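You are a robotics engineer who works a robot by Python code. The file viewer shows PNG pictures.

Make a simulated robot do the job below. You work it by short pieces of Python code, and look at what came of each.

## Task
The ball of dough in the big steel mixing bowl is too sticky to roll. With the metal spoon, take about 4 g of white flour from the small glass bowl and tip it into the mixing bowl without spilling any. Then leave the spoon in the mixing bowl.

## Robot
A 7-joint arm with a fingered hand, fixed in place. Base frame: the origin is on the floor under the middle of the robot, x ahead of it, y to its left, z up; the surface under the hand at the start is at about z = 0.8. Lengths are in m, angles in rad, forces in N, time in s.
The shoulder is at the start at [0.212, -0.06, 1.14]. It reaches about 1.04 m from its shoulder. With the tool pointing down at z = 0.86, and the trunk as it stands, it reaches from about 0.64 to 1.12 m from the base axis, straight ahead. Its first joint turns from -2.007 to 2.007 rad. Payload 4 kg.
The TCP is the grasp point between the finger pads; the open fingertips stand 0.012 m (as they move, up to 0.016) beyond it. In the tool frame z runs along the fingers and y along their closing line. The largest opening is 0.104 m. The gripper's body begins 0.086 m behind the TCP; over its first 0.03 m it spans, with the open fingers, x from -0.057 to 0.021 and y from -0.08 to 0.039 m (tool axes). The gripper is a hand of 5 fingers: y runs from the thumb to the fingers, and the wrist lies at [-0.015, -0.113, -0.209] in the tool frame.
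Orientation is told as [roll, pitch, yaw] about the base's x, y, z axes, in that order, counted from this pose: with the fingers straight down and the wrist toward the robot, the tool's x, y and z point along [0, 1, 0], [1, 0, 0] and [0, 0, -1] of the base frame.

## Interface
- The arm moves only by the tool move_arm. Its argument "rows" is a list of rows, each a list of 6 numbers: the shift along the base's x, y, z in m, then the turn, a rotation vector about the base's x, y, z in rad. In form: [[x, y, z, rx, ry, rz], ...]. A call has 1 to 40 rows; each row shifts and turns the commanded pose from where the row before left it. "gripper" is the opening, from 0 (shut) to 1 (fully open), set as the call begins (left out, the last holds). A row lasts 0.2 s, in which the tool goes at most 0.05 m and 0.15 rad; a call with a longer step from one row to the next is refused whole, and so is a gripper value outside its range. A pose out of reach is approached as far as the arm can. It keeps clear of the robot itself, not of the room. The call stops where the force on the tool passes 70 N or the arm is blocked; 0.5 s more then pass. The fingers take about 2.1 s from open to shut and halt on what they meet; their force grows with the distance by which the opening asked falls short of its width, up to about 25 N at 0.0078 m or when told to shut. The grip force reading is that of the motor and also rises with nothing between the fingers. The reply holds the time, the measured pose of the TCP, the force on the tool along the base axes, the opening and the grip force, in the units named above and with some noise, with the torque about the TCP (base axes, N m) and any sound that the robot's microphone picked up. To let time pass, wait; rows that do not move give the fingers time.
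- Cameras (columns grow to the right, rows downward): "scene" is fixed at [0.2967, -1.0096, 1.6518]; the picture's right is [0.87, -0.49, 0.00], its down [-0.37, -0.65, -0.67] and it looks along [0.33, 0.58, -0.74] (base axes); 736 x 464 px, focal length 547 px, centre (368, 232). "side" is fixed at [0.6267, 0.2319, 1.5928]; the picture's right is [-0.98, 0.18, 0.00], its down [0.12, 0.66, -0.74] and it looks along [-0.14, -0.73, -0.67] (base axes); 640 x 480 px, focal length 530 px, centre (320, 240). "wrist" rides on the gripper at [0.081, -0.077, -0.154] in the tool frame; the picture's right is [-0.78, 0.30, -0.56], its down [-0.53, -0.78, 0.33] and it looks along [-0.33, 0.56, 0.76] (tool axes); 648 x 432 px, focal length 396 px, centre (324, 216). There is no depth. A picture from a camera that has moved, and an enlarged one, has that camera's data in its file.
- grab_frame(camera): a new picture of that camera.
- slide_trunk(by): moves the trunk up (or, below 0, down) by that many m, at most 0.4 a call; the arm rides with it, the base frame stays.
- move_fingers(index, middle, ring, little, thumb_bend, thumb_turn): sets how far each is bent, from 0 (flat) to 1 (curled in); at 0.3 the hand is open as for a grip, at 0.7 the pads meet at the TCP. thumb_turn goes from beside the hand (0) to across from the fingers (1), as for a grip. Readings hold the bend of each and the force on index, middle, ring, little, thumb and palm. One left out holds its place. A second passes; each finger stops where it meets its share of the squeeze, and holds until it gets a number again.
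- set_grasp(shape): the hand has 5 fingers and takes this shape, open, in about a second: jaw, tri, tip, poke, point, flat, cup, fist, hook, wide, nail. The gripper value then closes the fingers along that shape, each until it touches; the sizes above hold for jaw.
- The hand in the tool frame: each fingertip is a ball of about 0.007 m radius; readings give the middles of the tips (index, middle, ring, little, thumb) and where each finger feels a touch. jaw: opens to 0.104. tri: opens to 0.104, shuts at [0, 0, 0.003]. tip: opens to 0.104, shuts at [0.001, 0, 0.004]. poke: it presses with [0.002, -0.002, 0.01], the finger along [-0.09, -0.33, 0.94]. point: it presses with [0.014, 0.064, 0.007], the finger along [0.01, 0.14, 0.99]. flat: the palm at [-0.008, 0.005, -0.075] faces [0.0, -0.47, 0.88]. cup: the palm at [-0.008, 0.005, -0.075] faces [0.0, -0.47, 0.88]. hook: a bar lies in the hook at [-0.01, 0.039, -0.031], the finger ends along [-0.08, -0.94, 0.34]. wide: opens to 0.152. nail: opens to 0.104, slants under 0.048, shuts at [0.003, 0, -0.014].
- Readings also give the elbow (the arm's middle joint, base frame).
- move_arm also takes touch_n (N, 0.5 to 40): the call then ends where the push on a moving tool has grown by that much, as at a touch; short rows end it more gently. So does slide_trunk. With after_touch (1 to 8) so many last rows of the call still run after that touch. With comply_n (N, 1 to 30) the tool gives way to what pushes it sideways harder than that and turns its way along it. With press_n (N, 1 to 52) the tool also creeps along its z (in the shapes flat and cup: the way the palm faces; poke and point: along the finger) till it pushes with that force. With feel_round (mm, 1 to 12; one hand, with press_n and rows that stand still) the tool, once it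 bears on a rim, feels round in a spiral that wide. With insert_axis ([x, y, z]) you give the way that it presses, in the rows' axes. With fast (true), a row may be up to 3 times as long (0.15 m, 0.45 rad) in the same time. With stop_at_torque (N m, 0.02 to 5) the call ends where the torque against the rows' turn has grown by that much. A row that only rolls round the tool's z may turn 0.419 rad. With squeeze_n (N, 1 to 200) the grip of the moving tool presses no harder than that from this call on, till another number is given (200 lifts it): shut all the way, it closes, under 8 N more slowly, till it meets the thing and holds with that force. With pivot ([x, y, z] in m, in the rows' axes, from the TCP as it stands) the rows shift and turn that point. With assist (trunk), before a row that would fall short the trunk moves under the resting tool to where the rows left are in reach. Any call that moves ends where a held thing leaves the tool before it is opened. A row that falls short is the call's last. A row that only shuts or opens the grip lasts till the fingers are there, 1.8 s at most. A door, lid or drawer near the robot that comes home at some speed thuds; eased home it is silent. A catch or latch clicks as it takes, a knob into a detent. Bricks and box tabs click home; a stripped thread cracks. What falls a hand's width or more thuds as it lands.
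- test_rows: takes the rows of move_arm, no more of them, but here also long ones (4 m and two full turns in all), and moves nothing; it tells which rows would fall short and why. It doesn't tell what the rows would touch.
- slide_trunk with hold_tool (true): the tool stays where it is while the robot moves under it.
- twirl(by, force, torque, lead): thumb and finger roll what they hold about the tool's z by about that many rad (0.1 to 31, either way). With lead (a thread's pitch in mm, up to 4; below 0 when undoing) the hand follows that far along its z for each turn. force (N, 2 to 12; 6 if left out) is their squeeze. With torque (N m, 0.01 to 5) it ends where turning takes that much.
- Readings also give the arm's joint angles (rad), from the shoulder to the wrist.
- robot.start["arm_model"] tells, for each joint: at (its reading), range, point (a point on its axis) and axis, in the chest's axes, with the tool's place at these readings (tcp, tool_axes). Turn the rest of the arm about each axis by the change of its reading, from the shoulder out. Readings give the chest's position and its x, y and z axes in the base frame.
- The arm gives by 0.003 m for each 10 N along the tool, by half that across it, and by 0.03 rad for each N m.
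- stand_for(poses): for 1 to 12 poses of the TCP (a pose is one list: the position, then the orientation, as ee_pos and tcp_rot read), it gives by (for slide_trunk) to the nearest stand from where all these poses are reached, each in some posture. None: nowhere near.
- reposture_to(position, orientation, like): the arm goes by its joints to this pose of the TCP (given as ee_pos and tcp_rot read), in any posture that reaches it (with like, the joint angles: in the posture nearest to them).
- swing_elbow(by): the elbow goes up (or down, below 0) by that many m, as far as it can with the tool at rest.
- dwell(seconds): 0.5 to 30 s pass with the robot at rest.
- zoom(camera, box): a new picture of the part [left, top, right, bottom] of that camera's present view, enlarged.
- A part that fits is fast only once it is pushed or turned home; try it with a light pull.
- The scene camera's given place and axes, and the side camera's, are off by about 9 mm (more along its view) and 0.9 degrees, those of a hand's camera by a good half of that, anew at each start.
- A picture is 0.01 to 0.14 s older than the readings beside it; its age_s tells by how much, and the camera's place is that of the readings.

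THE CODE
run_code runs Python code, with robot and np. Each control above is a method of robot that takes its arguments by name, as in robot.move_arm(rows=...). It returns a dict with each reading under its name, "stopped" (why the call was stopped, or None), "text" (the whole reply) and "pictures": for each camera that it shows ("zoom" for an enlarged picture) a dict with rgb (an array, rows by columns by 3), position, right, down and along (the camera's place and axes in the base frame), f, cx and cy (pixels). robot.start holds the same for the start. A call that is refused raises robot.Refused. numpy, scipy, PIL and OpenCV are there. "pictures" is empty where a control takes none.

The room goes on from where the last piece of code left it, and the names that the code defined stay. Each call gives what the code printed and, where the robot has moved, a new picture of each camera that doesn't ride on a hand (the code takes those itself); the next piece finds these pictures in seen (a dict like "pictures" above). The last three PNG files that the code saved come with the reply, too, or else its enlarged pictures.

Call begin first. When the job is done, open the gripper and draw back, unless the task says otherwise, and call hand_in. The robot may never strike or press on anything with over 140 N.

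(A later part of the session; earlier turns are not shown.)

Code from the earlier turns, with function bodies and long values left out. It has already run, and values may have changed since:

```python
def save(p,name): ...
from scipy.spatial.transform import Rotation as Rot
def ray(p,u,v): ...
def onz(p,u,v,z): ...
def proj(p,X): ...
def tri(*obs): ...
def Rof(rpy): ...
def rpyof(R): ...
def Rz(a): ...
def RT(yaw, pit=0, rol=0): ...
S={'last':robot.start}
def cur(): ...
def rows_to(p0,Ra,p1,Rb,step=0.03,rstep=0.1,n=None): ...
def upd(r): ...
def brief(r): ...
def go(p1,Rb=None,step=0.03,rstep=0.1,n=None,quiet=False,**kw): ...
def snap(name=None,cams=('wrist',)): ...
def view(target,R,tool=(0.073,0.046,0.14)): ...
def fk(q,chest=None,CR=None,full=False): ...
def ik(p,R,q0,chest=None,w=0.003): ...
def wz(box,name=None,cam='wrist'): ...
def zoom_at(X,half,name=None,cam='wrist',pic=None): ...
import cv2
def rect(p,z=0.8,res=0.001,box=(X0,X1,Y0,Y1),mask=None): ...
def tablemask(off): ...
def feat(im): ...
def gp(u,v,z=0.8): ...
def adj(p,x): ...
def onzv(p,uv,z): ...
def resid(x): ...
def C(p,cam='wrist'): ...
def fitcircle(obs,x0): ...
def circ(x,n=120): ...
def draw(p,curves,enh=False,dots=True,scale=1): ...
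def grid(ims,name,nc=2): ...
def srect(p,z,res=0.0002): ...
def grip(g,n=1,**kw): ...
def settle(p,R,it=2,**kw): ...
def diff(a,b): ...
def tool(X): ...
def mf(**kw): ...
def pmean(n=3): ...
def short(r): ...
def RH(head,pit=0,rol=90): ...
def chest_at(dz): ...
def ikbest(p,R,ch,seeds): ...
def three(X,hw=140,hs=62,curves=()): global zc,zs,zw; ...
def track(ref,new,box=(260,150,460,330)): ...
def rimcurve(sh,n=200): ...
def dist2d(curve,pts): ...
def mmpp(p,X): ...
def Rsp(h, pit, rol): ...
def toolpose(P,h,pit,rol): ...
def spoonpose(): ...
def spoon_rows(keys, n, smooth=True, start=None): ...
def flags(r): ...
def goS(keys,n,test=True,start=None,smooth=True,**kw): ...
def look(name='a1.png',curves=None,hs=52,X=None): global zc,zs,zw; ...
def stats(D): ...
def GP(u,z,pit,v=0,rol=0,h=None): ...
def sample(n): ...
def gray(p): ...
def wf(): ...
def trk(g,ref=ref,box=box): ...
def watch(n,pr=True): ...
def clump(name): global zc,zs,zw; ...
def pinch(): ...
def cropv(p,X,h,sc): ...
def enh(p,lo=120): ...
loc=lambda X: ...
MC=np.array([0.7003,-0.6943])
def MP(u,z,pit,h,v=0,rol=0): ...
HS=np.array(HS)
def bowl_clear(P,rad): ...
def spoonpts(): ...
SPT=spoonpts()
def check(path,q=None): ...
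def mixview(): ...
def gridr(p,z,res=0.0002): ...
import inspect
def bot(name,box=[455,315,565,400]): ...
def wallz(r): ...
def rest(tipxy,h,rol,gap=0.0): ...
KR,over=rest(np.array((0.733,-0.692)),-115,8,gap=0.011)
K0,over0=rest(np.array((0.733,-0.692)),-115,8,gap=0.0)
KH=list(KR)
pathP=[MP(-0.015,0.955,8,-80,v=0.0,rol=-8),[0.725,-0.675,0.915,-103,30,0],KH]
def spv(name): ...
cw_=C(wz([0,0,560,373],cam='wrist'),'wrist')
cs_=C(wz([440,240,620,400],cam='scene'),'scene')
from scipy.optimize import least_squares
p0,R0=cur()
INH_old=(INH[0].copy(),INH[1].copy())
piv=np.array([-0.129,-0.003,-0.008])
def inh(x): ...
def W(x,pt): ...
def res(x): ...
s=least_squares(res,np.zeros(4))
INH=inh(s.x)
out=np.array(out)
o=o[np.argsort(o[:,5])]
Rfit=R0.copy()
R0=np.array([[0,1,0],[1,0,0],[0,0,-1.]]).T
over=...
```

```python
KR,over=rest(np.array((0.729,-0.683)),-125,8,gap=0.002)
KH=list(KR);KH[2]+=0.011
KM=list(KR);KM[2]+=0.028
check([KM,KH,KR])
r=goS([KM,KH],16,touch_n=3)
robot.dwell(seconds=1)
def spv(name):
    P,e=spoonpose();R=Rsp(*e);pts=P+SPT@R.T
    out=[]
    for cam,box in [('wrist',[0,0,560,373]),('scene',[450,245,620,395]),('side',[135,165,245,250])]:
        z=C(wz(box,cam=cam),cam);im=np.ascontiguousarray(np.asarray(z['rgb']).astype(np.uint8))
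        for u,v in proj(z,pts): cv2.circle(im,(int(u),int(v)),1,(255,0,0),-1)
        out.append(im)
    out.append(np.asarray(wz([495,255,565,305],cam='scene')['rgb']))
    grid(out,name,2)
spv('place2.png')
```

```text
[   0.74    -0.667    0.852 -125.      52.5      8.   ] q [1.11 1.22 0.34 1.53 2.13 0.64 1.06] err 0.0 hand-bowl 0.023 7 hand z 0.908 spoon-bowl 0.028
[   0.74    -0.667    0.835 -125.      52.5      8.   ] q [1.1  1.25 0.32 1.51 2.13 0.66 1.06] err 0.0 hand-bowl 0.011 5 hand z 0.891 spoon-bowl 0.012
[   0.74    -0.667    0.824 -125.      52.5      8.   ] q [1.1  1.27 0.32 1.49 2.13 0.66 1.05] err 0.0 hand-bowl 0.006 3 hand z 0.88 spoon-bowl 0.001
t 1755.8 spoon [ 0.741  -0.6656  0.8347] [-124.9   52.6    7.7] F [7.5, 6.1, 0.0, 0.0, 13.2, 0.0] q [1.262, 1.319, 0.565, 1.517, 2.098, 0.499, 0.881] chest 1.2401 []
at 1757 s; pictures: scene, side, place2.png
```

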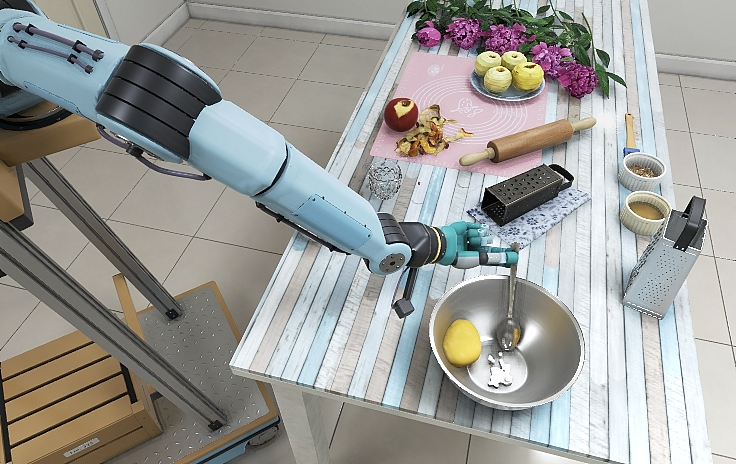

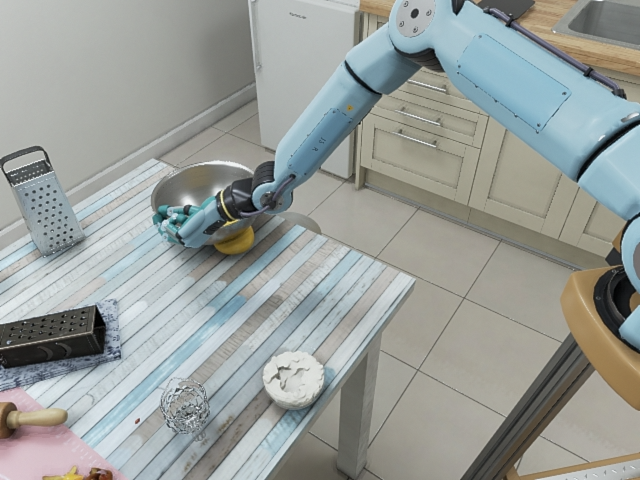

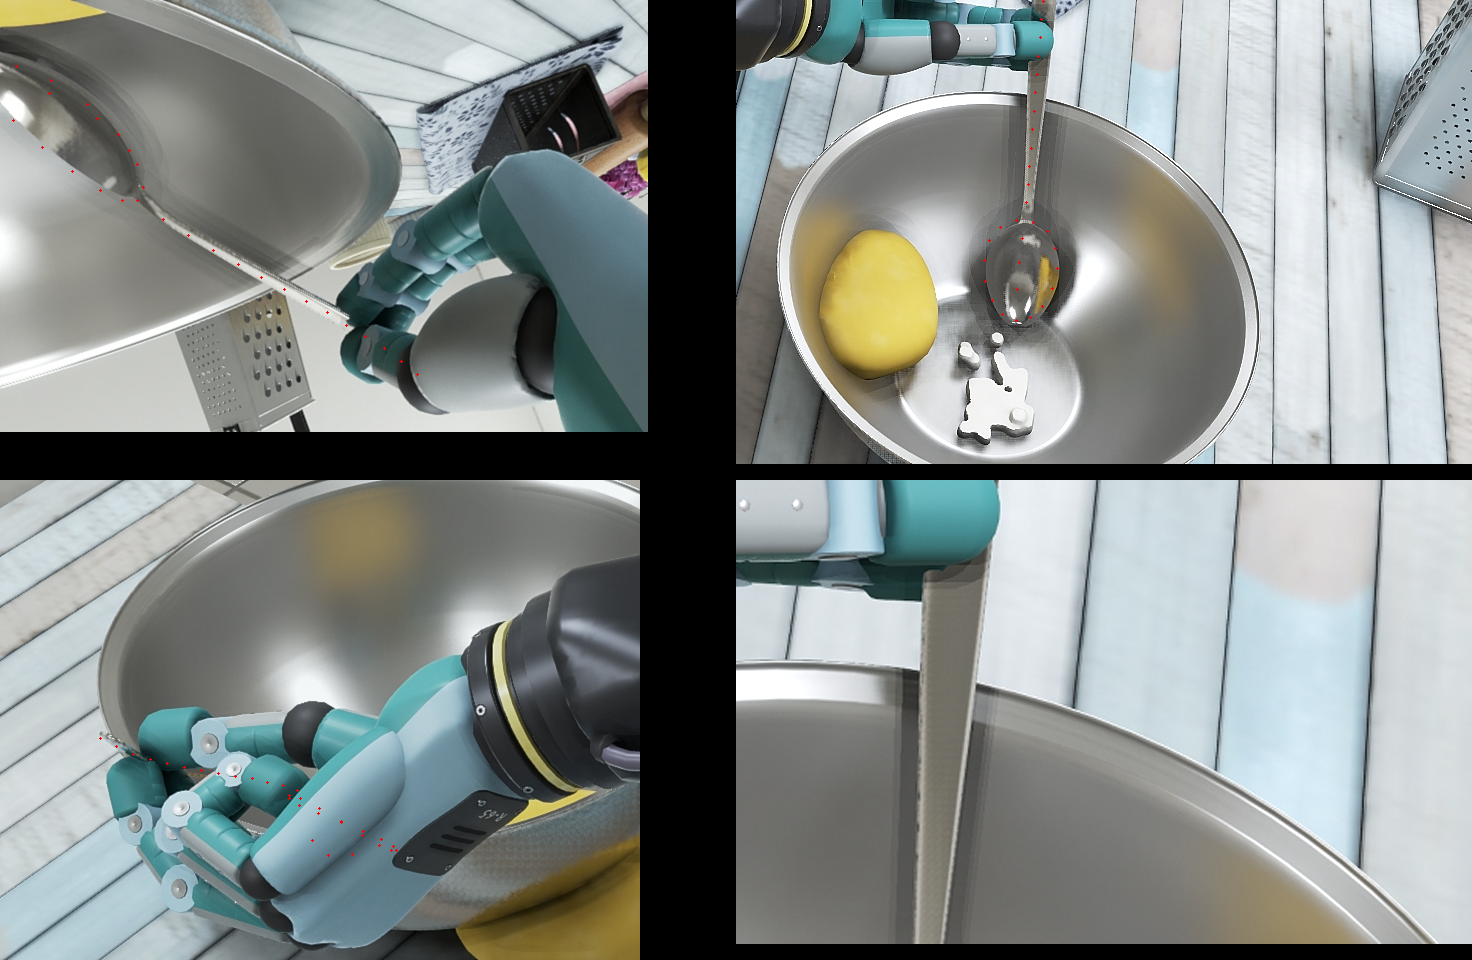

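```python
d0=robot.dwell(seconds=2);print(d0['contact_force'],d0['wrist_torque'])
r=upd(robot.move_arm(rows=[[0,0,-0.0015,0,0,0]]*8,touch_n=1.5));print(r['stopped'],r['ee_pos'],spoonpose())
d1=upd(robot.dwell(seconds=2));print(d1['contact_force'],d1['wrist_torque'],d1['finger forces'],d1['touch'])
spv('place3.png')
```

```text
[0.4, -0.1, -0.5] [0.04, -0.01, 0.01]
None [0.7845, -0.5933, 0.9197] (array([ 0.7396, -0.666 ,  0.8221]), array([-124.9664,   52.5375,    7.6594]))
[-0.3, 0.1, 0.7] [-0.03, 0.04, -0.02] [6.2, 6.9, 0.0, 0.1, 13.0, 0.0] [[0.0078, 0.0002, 0.004], [-0.0095, 0.0009, 0.0042], None, None, [0.0003, -0.0021, 0.0041]]
at 1766 s; pictures: scene, side, place3.png
```

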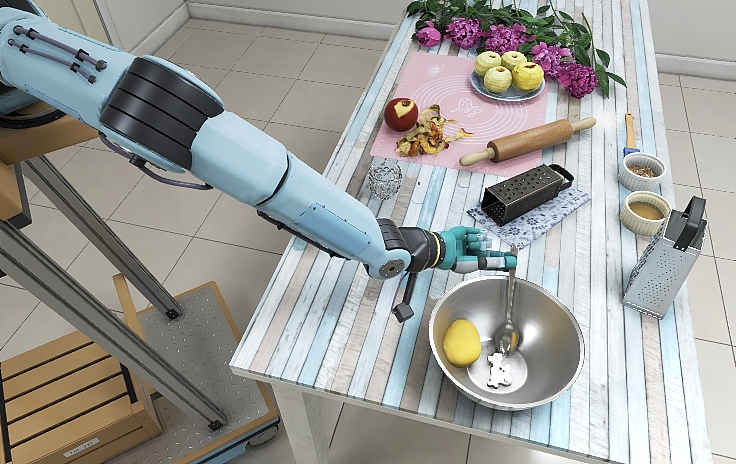

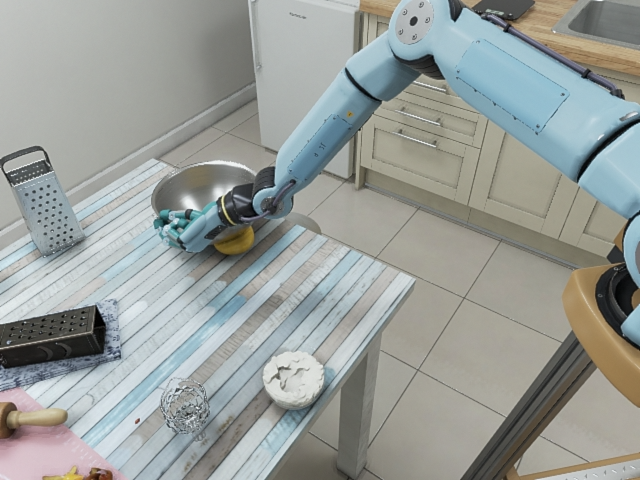

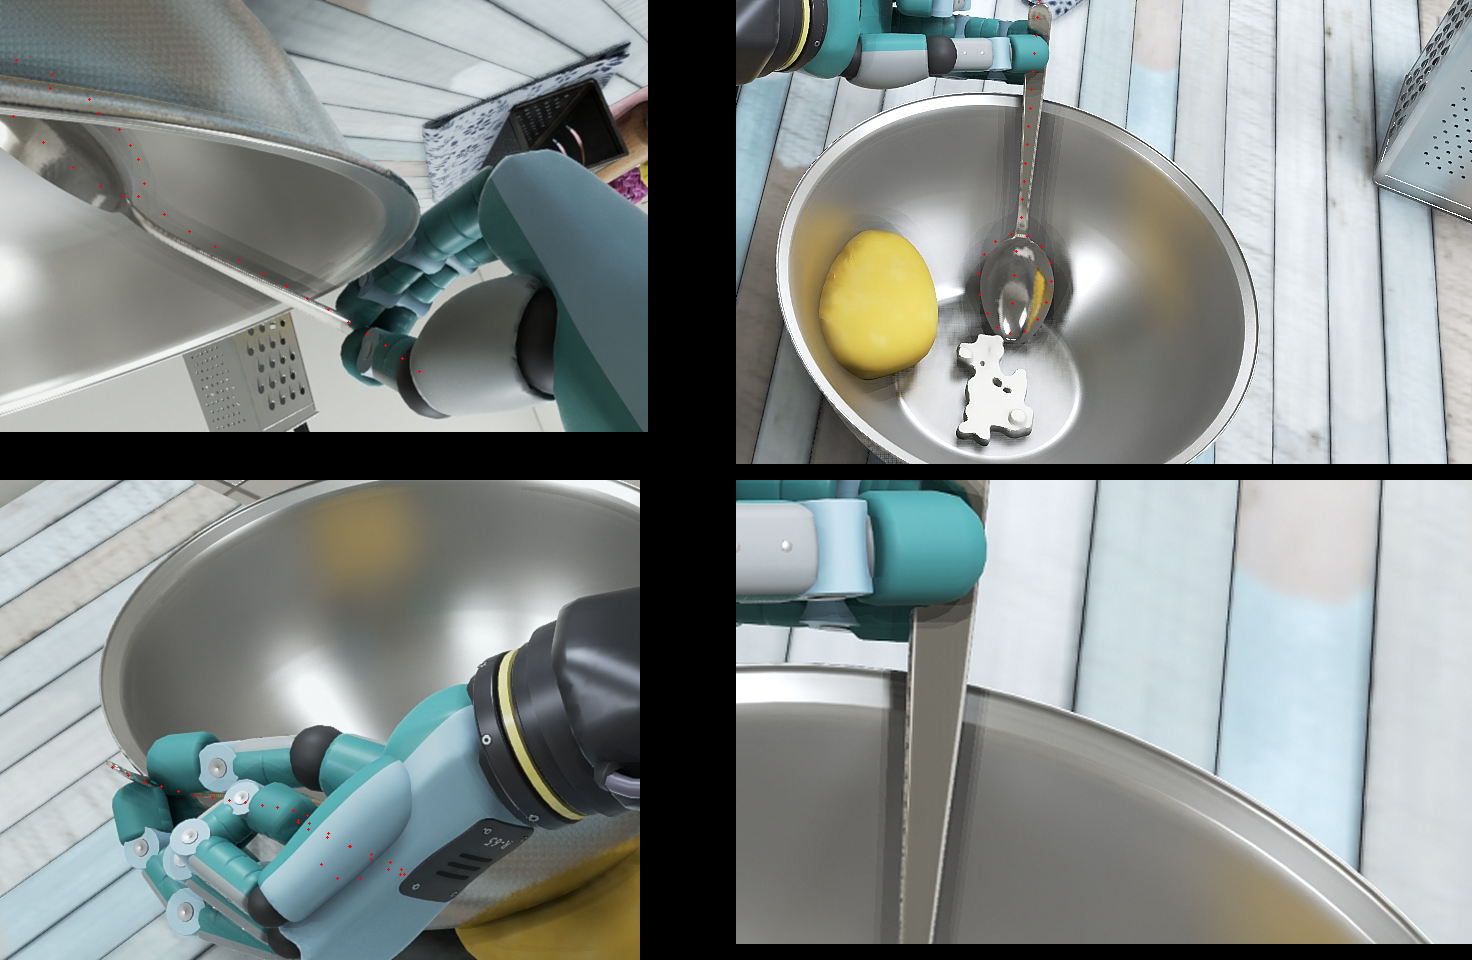

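```python
r=grip(0.07,4);print(r['text'])
d1=upd(robot.dwell(seconds=1.5));print(d1['contact_force'],d1['wrist_torque'],d1['finger forces'],d1['touch'],d1['fingertips'])
spv('place4.png')
```

```text
time: 1771.6
ee_pos: [0.7846, -0.5932, 0.9195]
tcp_rot: [-1.58, 0.789, 0.925]
contact_force: [0.4, -0.5, -0.2]
mean force: [0.03, -0.01, 0.2]
wrist_torque: [0.0, 0.0, 0.01]
grip_width: 0.0074
grasp_force: 0.0
shape: tri
bend: [0.66, 0.67, 0.95, 0.96, 0.67, 1.0]
finger forces: [0.1, 0.1, 0.0, 0.1, 0.1, 0.0]
fingertips: [[0.0082, 0.0116, 0.0042], [-0.0093, 0.0107, 0.0035], [-0.025, -0.0069, -0.0545], [-0.0362, -0.0077, -0.0622], [0.0, -0.0116, 0.0029]]
joint angles: [1.265, 1.358, 0.576, 1.494, 2.091, 0.494, 0.86]
elbow: [0.3393, -0.4545, 1.3004]
joints allow a turn about the tool's z of: [2.094, -0.698]
trunk travel left (down, up): [-0.779, 0.131]
chest position: [0.1938, -0.0009, 1.2434]
chest axes: [[1.0, 0.0, -0.0007], [0.0, 1.0, 0.0013], [0.0007, -0.0013, 1.0]]
Traceback (most recent call last):
  File "code95", line 2, in <module>
    d1=upd(robot.dwell(seconds=1.5));print(d1['contact_force'],d1['wrist_torque'],d1['finger forces'],d1['touch'],d1['fingertips'])
                                                                                                      ~~^^^^^^^^^
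KeyError: 'touch'
at 1773 s; pictures: scene, side
```

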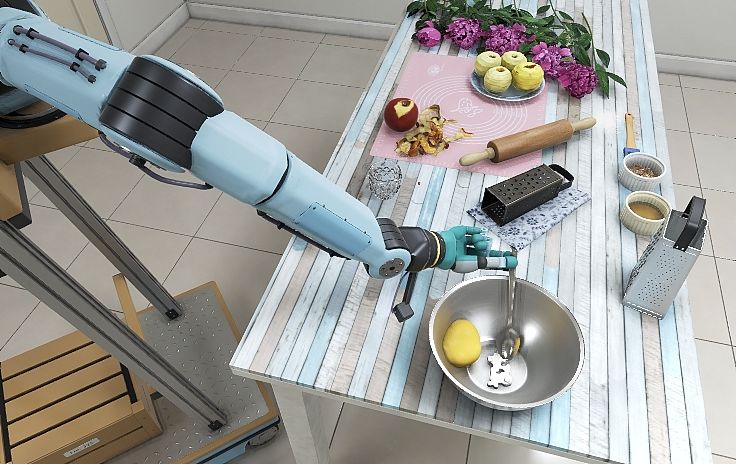

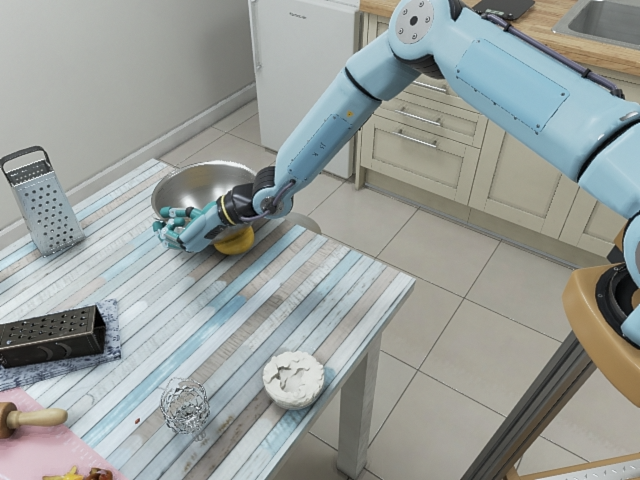

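```python
print(d1['text'])
spv('place4.png')
z=bot('bottom_c1.png',[460,315,560,400])
```

```text
time: 1773.1
ee_pos: [0.7847, -0.593, 0.9202]
tcp_rot: [-1.58, 0.789, 0.925]
contact_force: [-0.3, 0.5, -0.1]
mean force: [0.0, -0.17, -0.01]
wrist_torque: [0.01, 0.01, 0.02]
grip_width: 0.0074
grasp_force: 0.1
shape: tri
bend: [0.66, 0.67, 0.95, 0.96, 0.67, 1.0]
finger forces: [0.0, 0.0, 0.0, 0.0, 0.0, 0.0]
fingertips: [[0.0082, 0.0116, 0.0042], [-0.0093, 0.0107, 0.0035], [-0.025, -0.0069, -0.0545], [-0.0362, -0.0077, -0.0622], [0.0, -0.0116, 0.0029]]
joint angles: [1.265, 1.356, 0.576, 1.496, 2.093, 0.494, 0.86]
elbow: [0.3413, -0.4543, 1.303]
trunk travel left (down, up): [-0.779, 0.131]
chest position: [0.1938, -0.0009, 1.2434]
chest axes: [[1.0, 0.0, -0.0007], [0.0, 1.0, 0.0013], [0.0007, -0.0013, 1.0]]
at 1773 s; pictures: place4.png, bottom_c1.png
```

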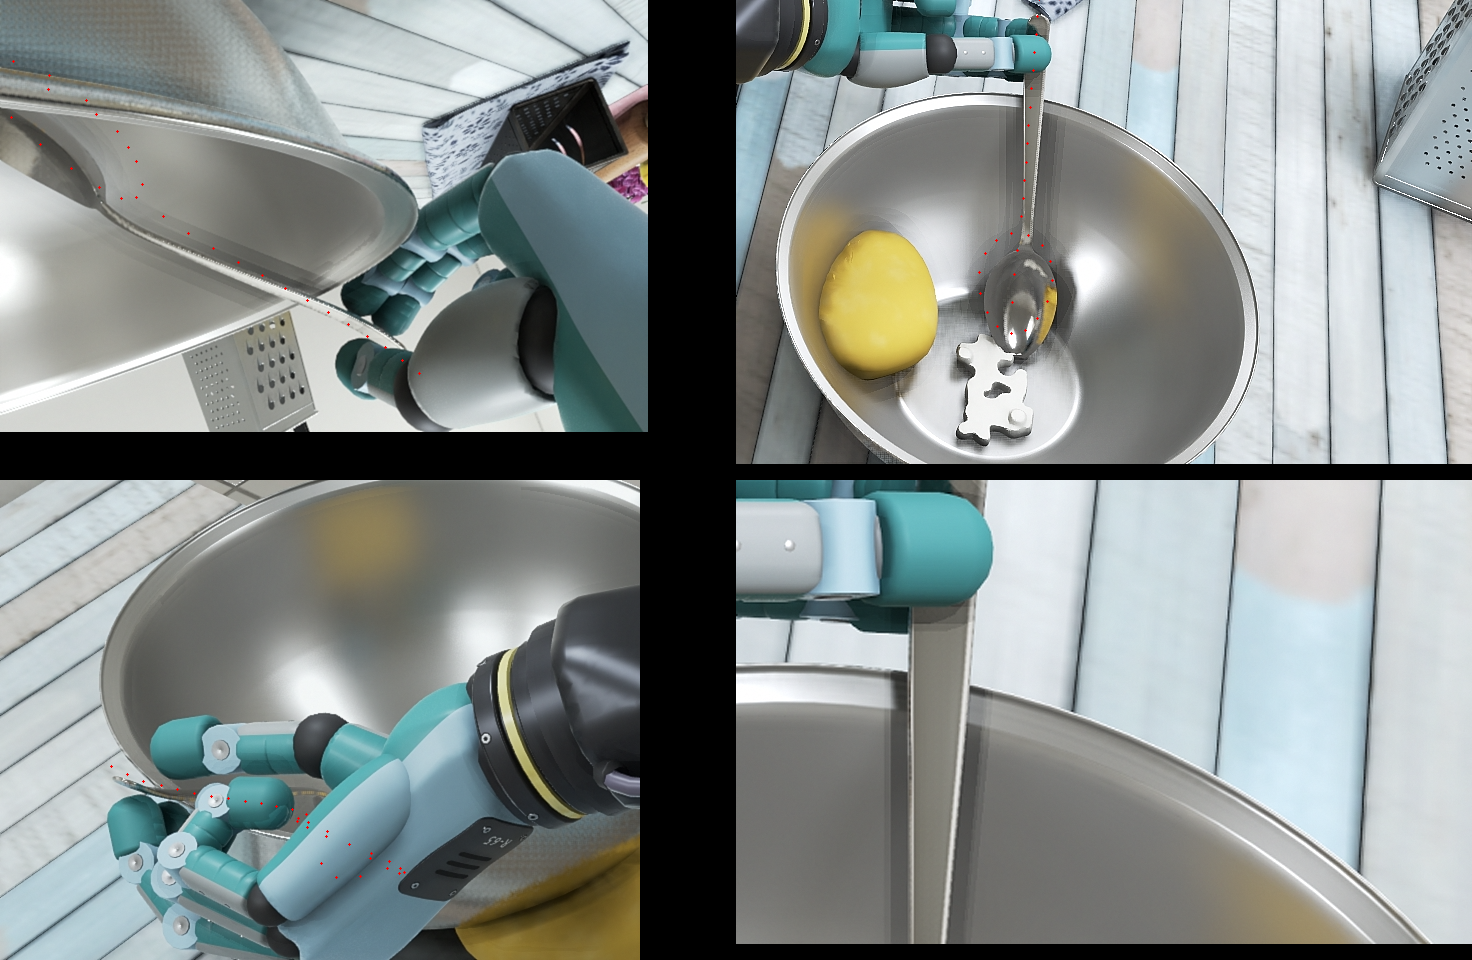

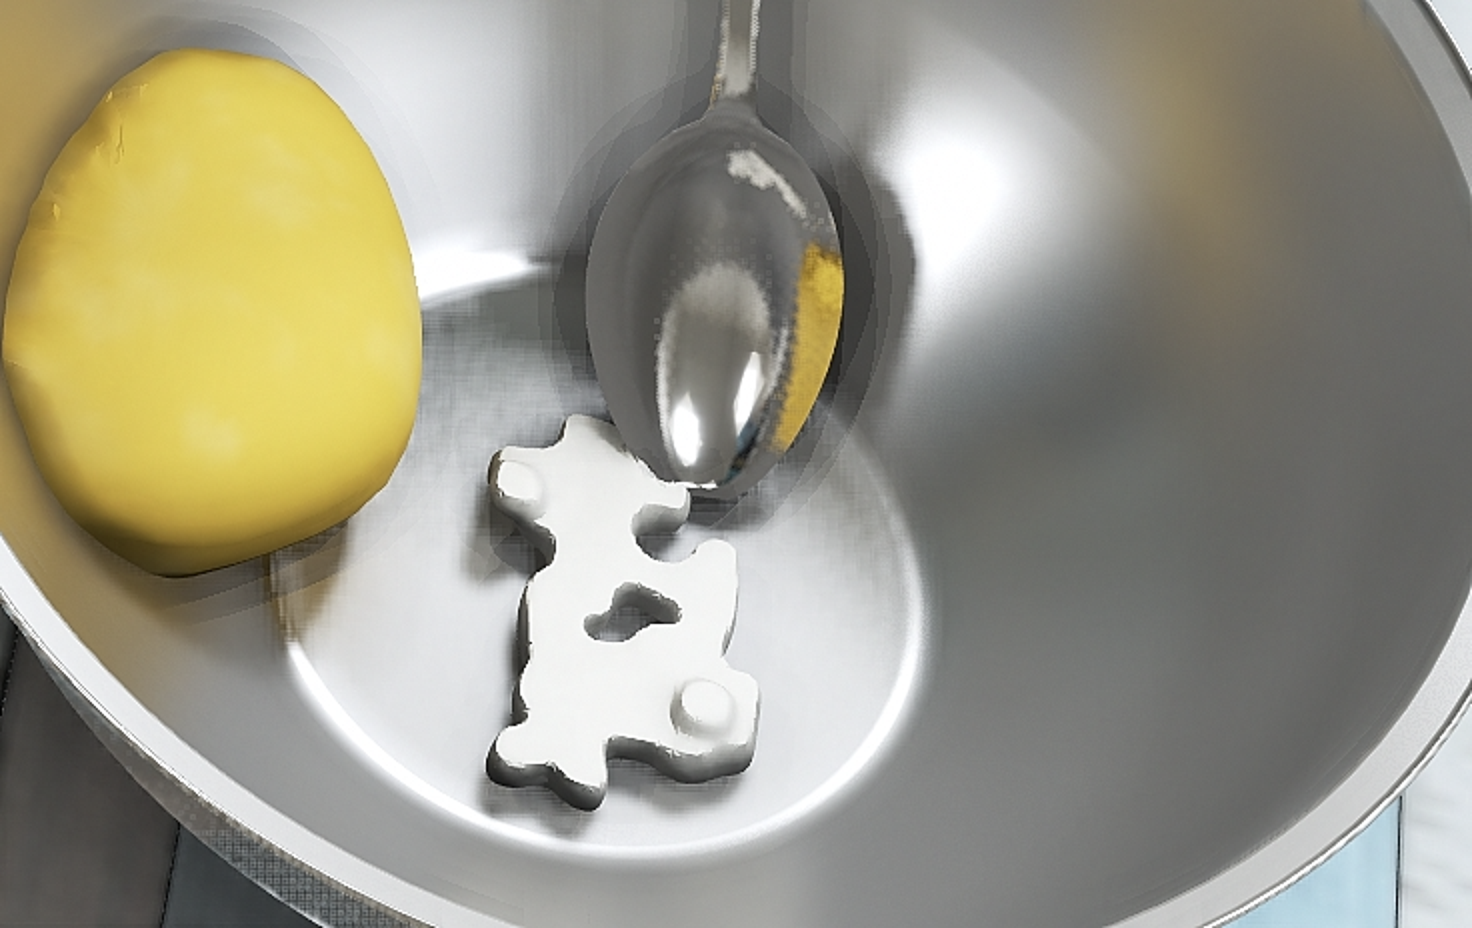

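```python
pc,Rc=cur();Rs=Rc@INH[1]
ax=-Rs[:,0];lat=-Rs[:,1]
d1_=lat*0.022+ax*0.010;d2_=lat*0.02+ax*0.025+np.array([0,0,0.005])
for t in [0*d1_,0.5*d1_,d1_,d1_+0.5*d2_,d1_+d2_]:
    c=bowl_clear(pc+t+HS[:,:3]@Rc.T,HS[:,3]);print(t.round(3),c.min().round(4),c.argmin())
rows=[list(map(float,np.r_[d1_/8,0,0,0]))]*8+[list(map(float,np.r_[d2_/6,0,0,0]))]*6
print(robot.test_rows(rows=rows)['text'][:60])
r=upd(robot.move_arm(rows=rows,touch_n=2));print(r['stopped'],r['ee_pos'],r['finger forces'],flags(r))
grid([np.asarray(wz([0,0,560,373])['rgb']),np.asarray(wz([420,215,620,410],cam='scene')['rgb']),np.asarray(wz([135,150,285,262],cam='side')['rgb'])],'away1.png',3)
```

```text
[-0.  0.  0.] 0.0057 3
[-0.007  0.01   0.003] 0.0105 0
[-0.013  0.019  0.006] 0.0156 0
[-0.016  0.032  0.018] 0.0305 0
[-0.019  0.045  0.029] 0.0458 0
every row is in reach
fingertips at the last pose, as now be
None [0.7644, -0.5472, 0.9499] [0.1, 0.0, 0.0, 0.0, 0.1, 0.0] []
at 1777 s; pictures: scene, side
```

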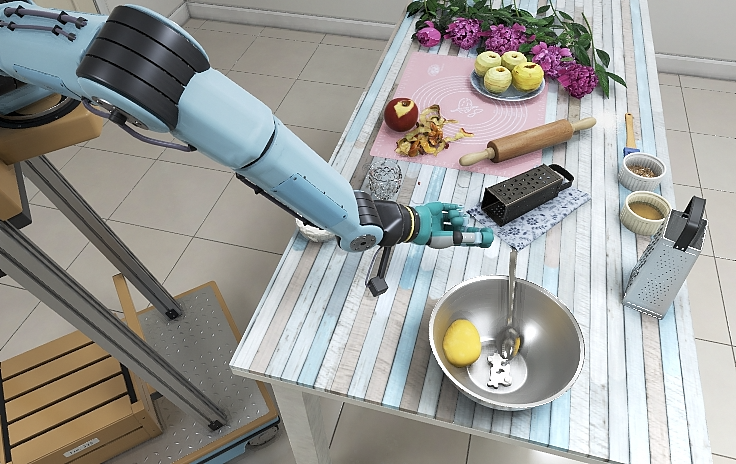

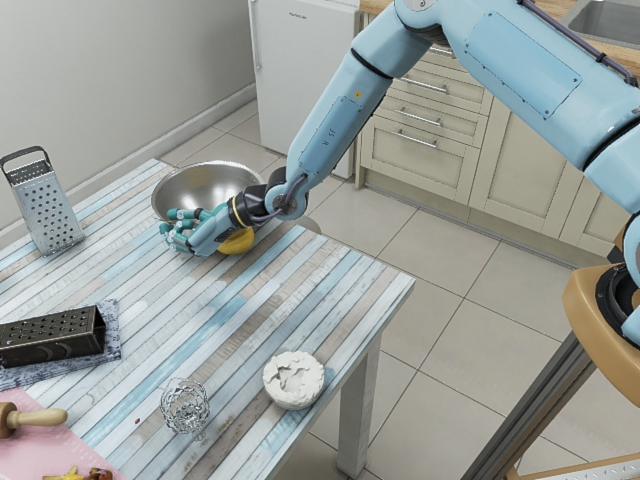

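```python
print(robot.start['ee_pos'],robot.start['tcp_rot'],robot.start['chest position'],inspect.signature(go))
rows=[[-0.003,0.004,0.015,0,0,0]]*12
print(robot.test_rows(rows=rows)['text'][:60])
r=upd(robot.move_arm(rows=rows));print(r['stopped'],r['ee_pos'])
r=grip(1.0,3)
pc,Rc=cur();pt=np.array(robot.start['ee_pos']);pt[2]=max(pt[2],1.12);Rt=Rof(robot.start['tcp_rot'])
rv=Rot.from_matrix(Rt@Rc.T).as_rotvec();n=30
rows=[list(map(float,np.r_[(pt-pc)/n,rv/n]))]*n
t=robot.test_rows(rows=rows)['text'];print(t[:300])
if t.startswith('every row'):
    r=upd(robot.move_arm(rows=rows));print(r['stopped'],r['ee_pos'],r['tcp_rot'],r['joint angles'],flags(r))
```

```text
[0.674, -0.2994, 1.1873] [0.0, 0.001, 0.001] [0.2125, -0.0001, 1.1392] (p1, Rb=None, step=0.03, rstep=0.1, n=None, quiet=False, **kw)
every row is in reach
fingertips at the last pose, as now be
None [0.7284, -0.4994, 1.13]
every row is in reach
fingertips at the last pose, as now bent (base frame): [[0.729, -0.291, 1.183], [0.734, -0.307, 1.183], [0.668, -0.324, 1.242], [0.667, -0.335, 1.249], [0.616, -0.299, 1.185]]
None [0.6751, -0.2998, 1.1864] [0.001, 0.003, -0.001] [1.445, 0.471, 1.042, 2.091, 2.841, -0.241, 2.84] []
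at 1789 s; pictures: scene, side
```

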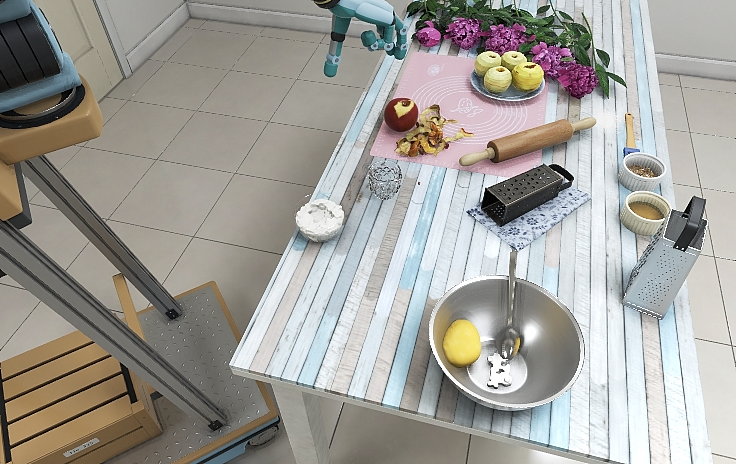

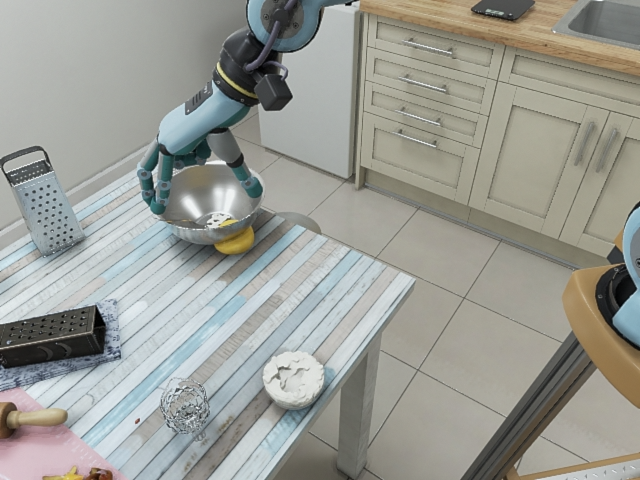

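```python
za=np.asarray(wz([460,240,590,400],cam='scene')['rgb']).astype(float)
robot.dwell(seconds=15)
zb=np.asarray(wz([460,240,590,400],cam='scene')['rgb']).astype(float)
print('change in 15 s',np.abs(cv2.GaussianBlur(za-zb,(0,0),2)).max())
ims=[]
for cam in ('scene','side'):
    a_=np.asarray(robot.start['pictures'][cam]['rgb']).astype(np.float32);b_=np.asarray(robot.grab_frame(camera=cam)['pictures'][cam]['rgb']).astype(np.float32)
    b_*=np.median(a_/np.maximum(b_,1),axis=(0,1))
    d_=np.clip(np.abs(cv2.GaussianBlur(a_-b_,(0,0),0.8)).max(-1)*6,0,255).astype(np.uint8)
    ims+=[a_.astype(np.uint8),np.dstack([d_]*3)]
grid(ims,'final_diff.png',2)
ims=[np.asarray(wz(b,cam=c_)['rgb']) for c_,b in [('scene',[230,160,430,286]),('scene',[300,250,520,400]),('side',[210,310,390,445]),('side',[150,220,350,370])]]
grid(ims,'final_zoom.png',2)
w_=robot.grab_frame(camera='wrist')['pictures']['wrist'];save(w_,'final_wrist.png')
```

```text
change in 15 s 1.416185584861443
at 1804 s; pictures: scene, side, final_diff.png, final_zoom.png, final_wrist.png
```

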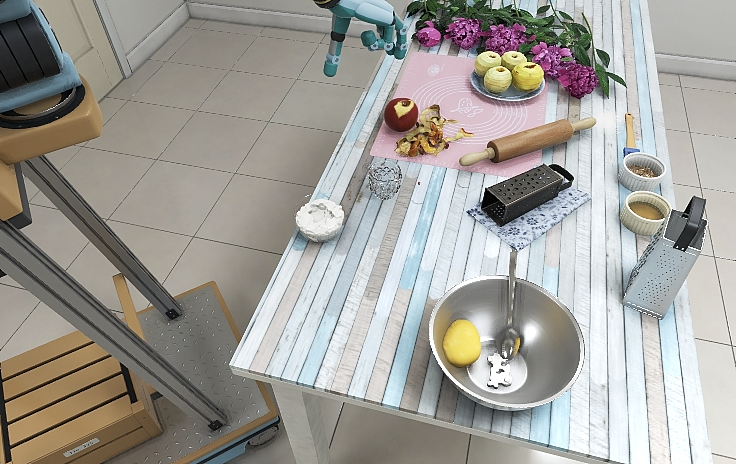

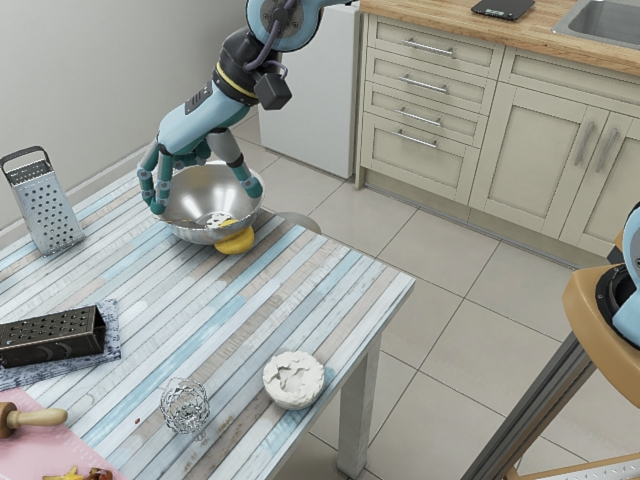

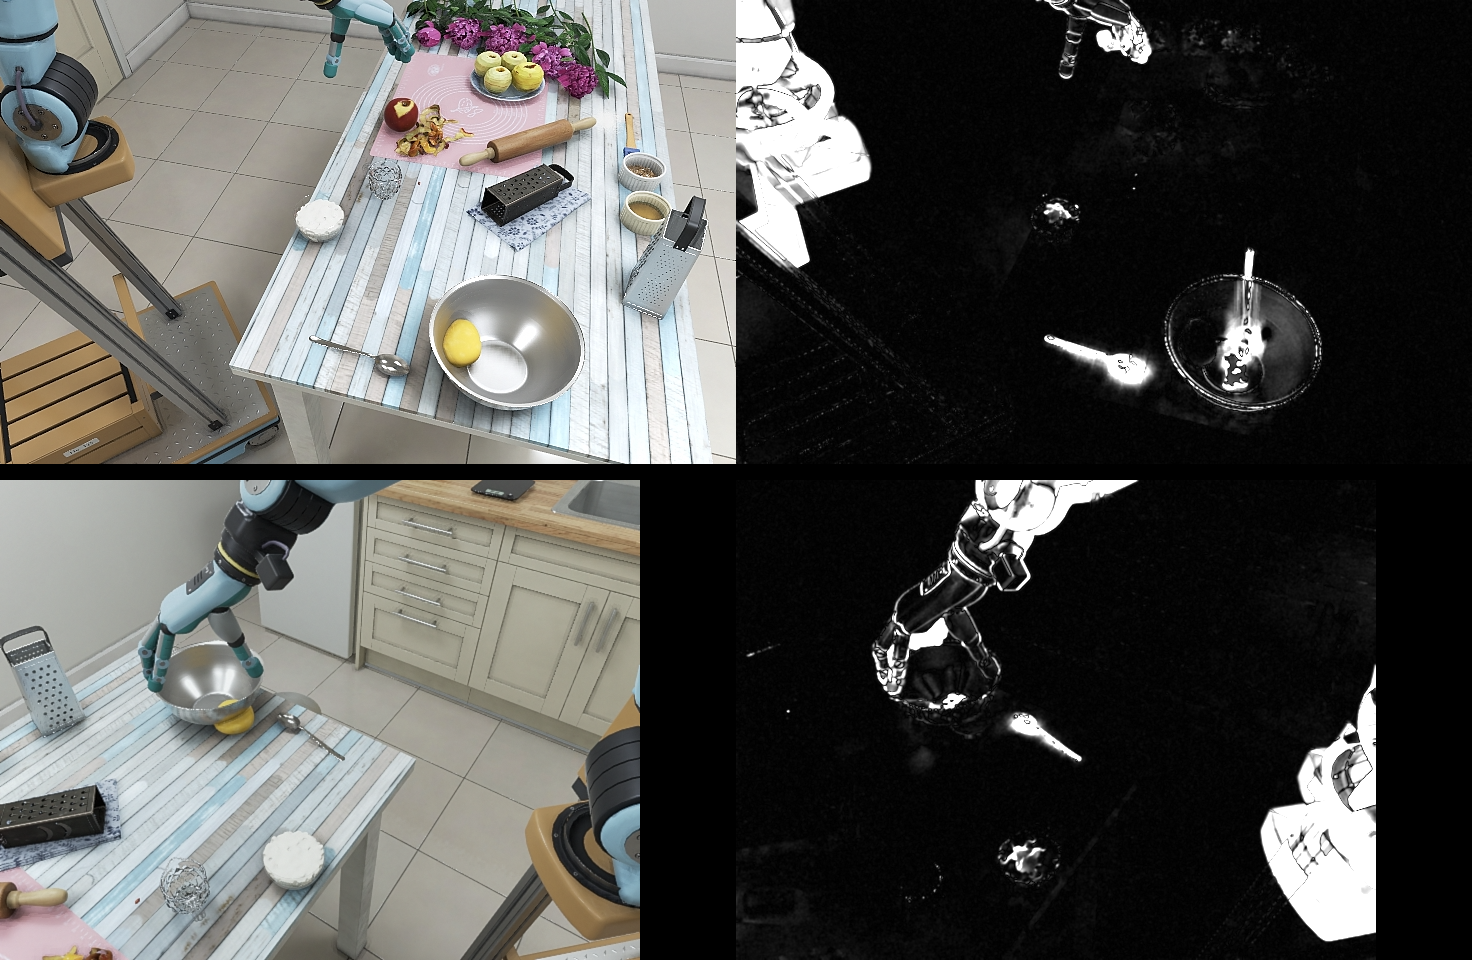

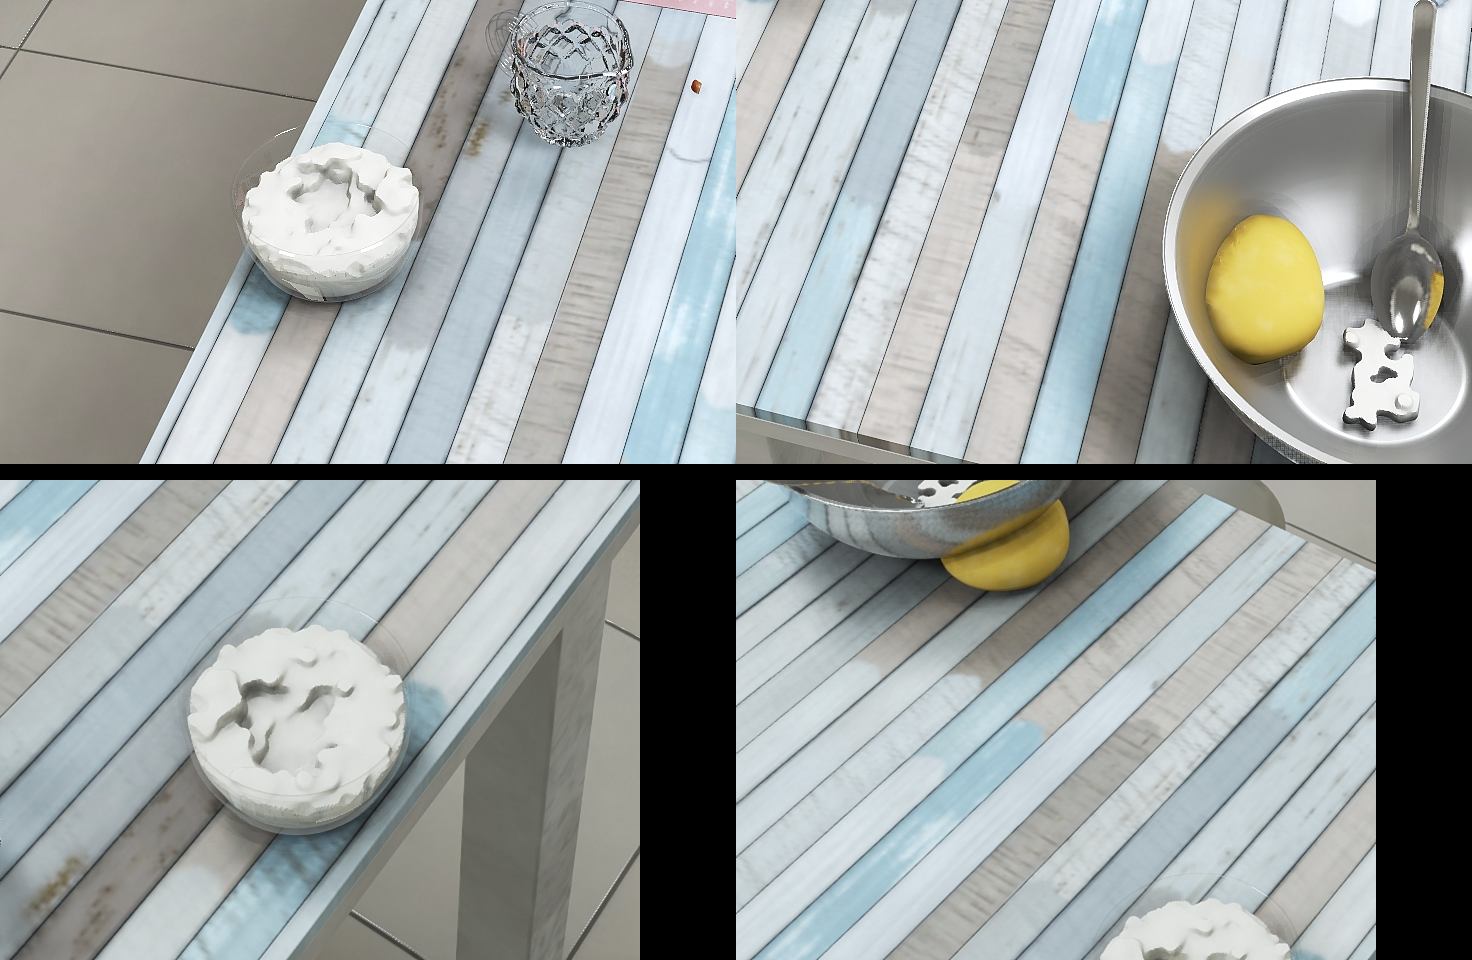

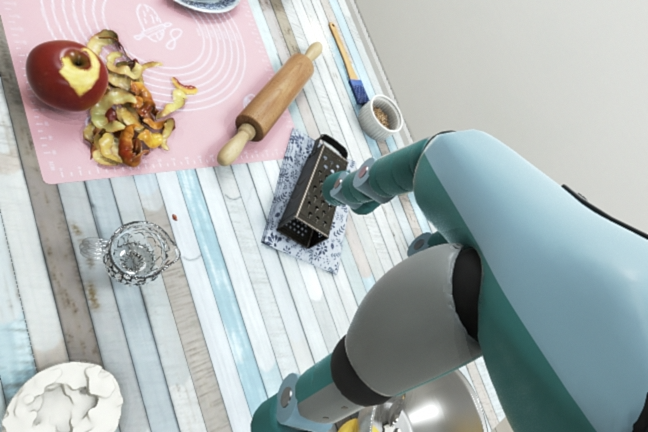

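Request:
hand_in()

```text
Handed in.
```

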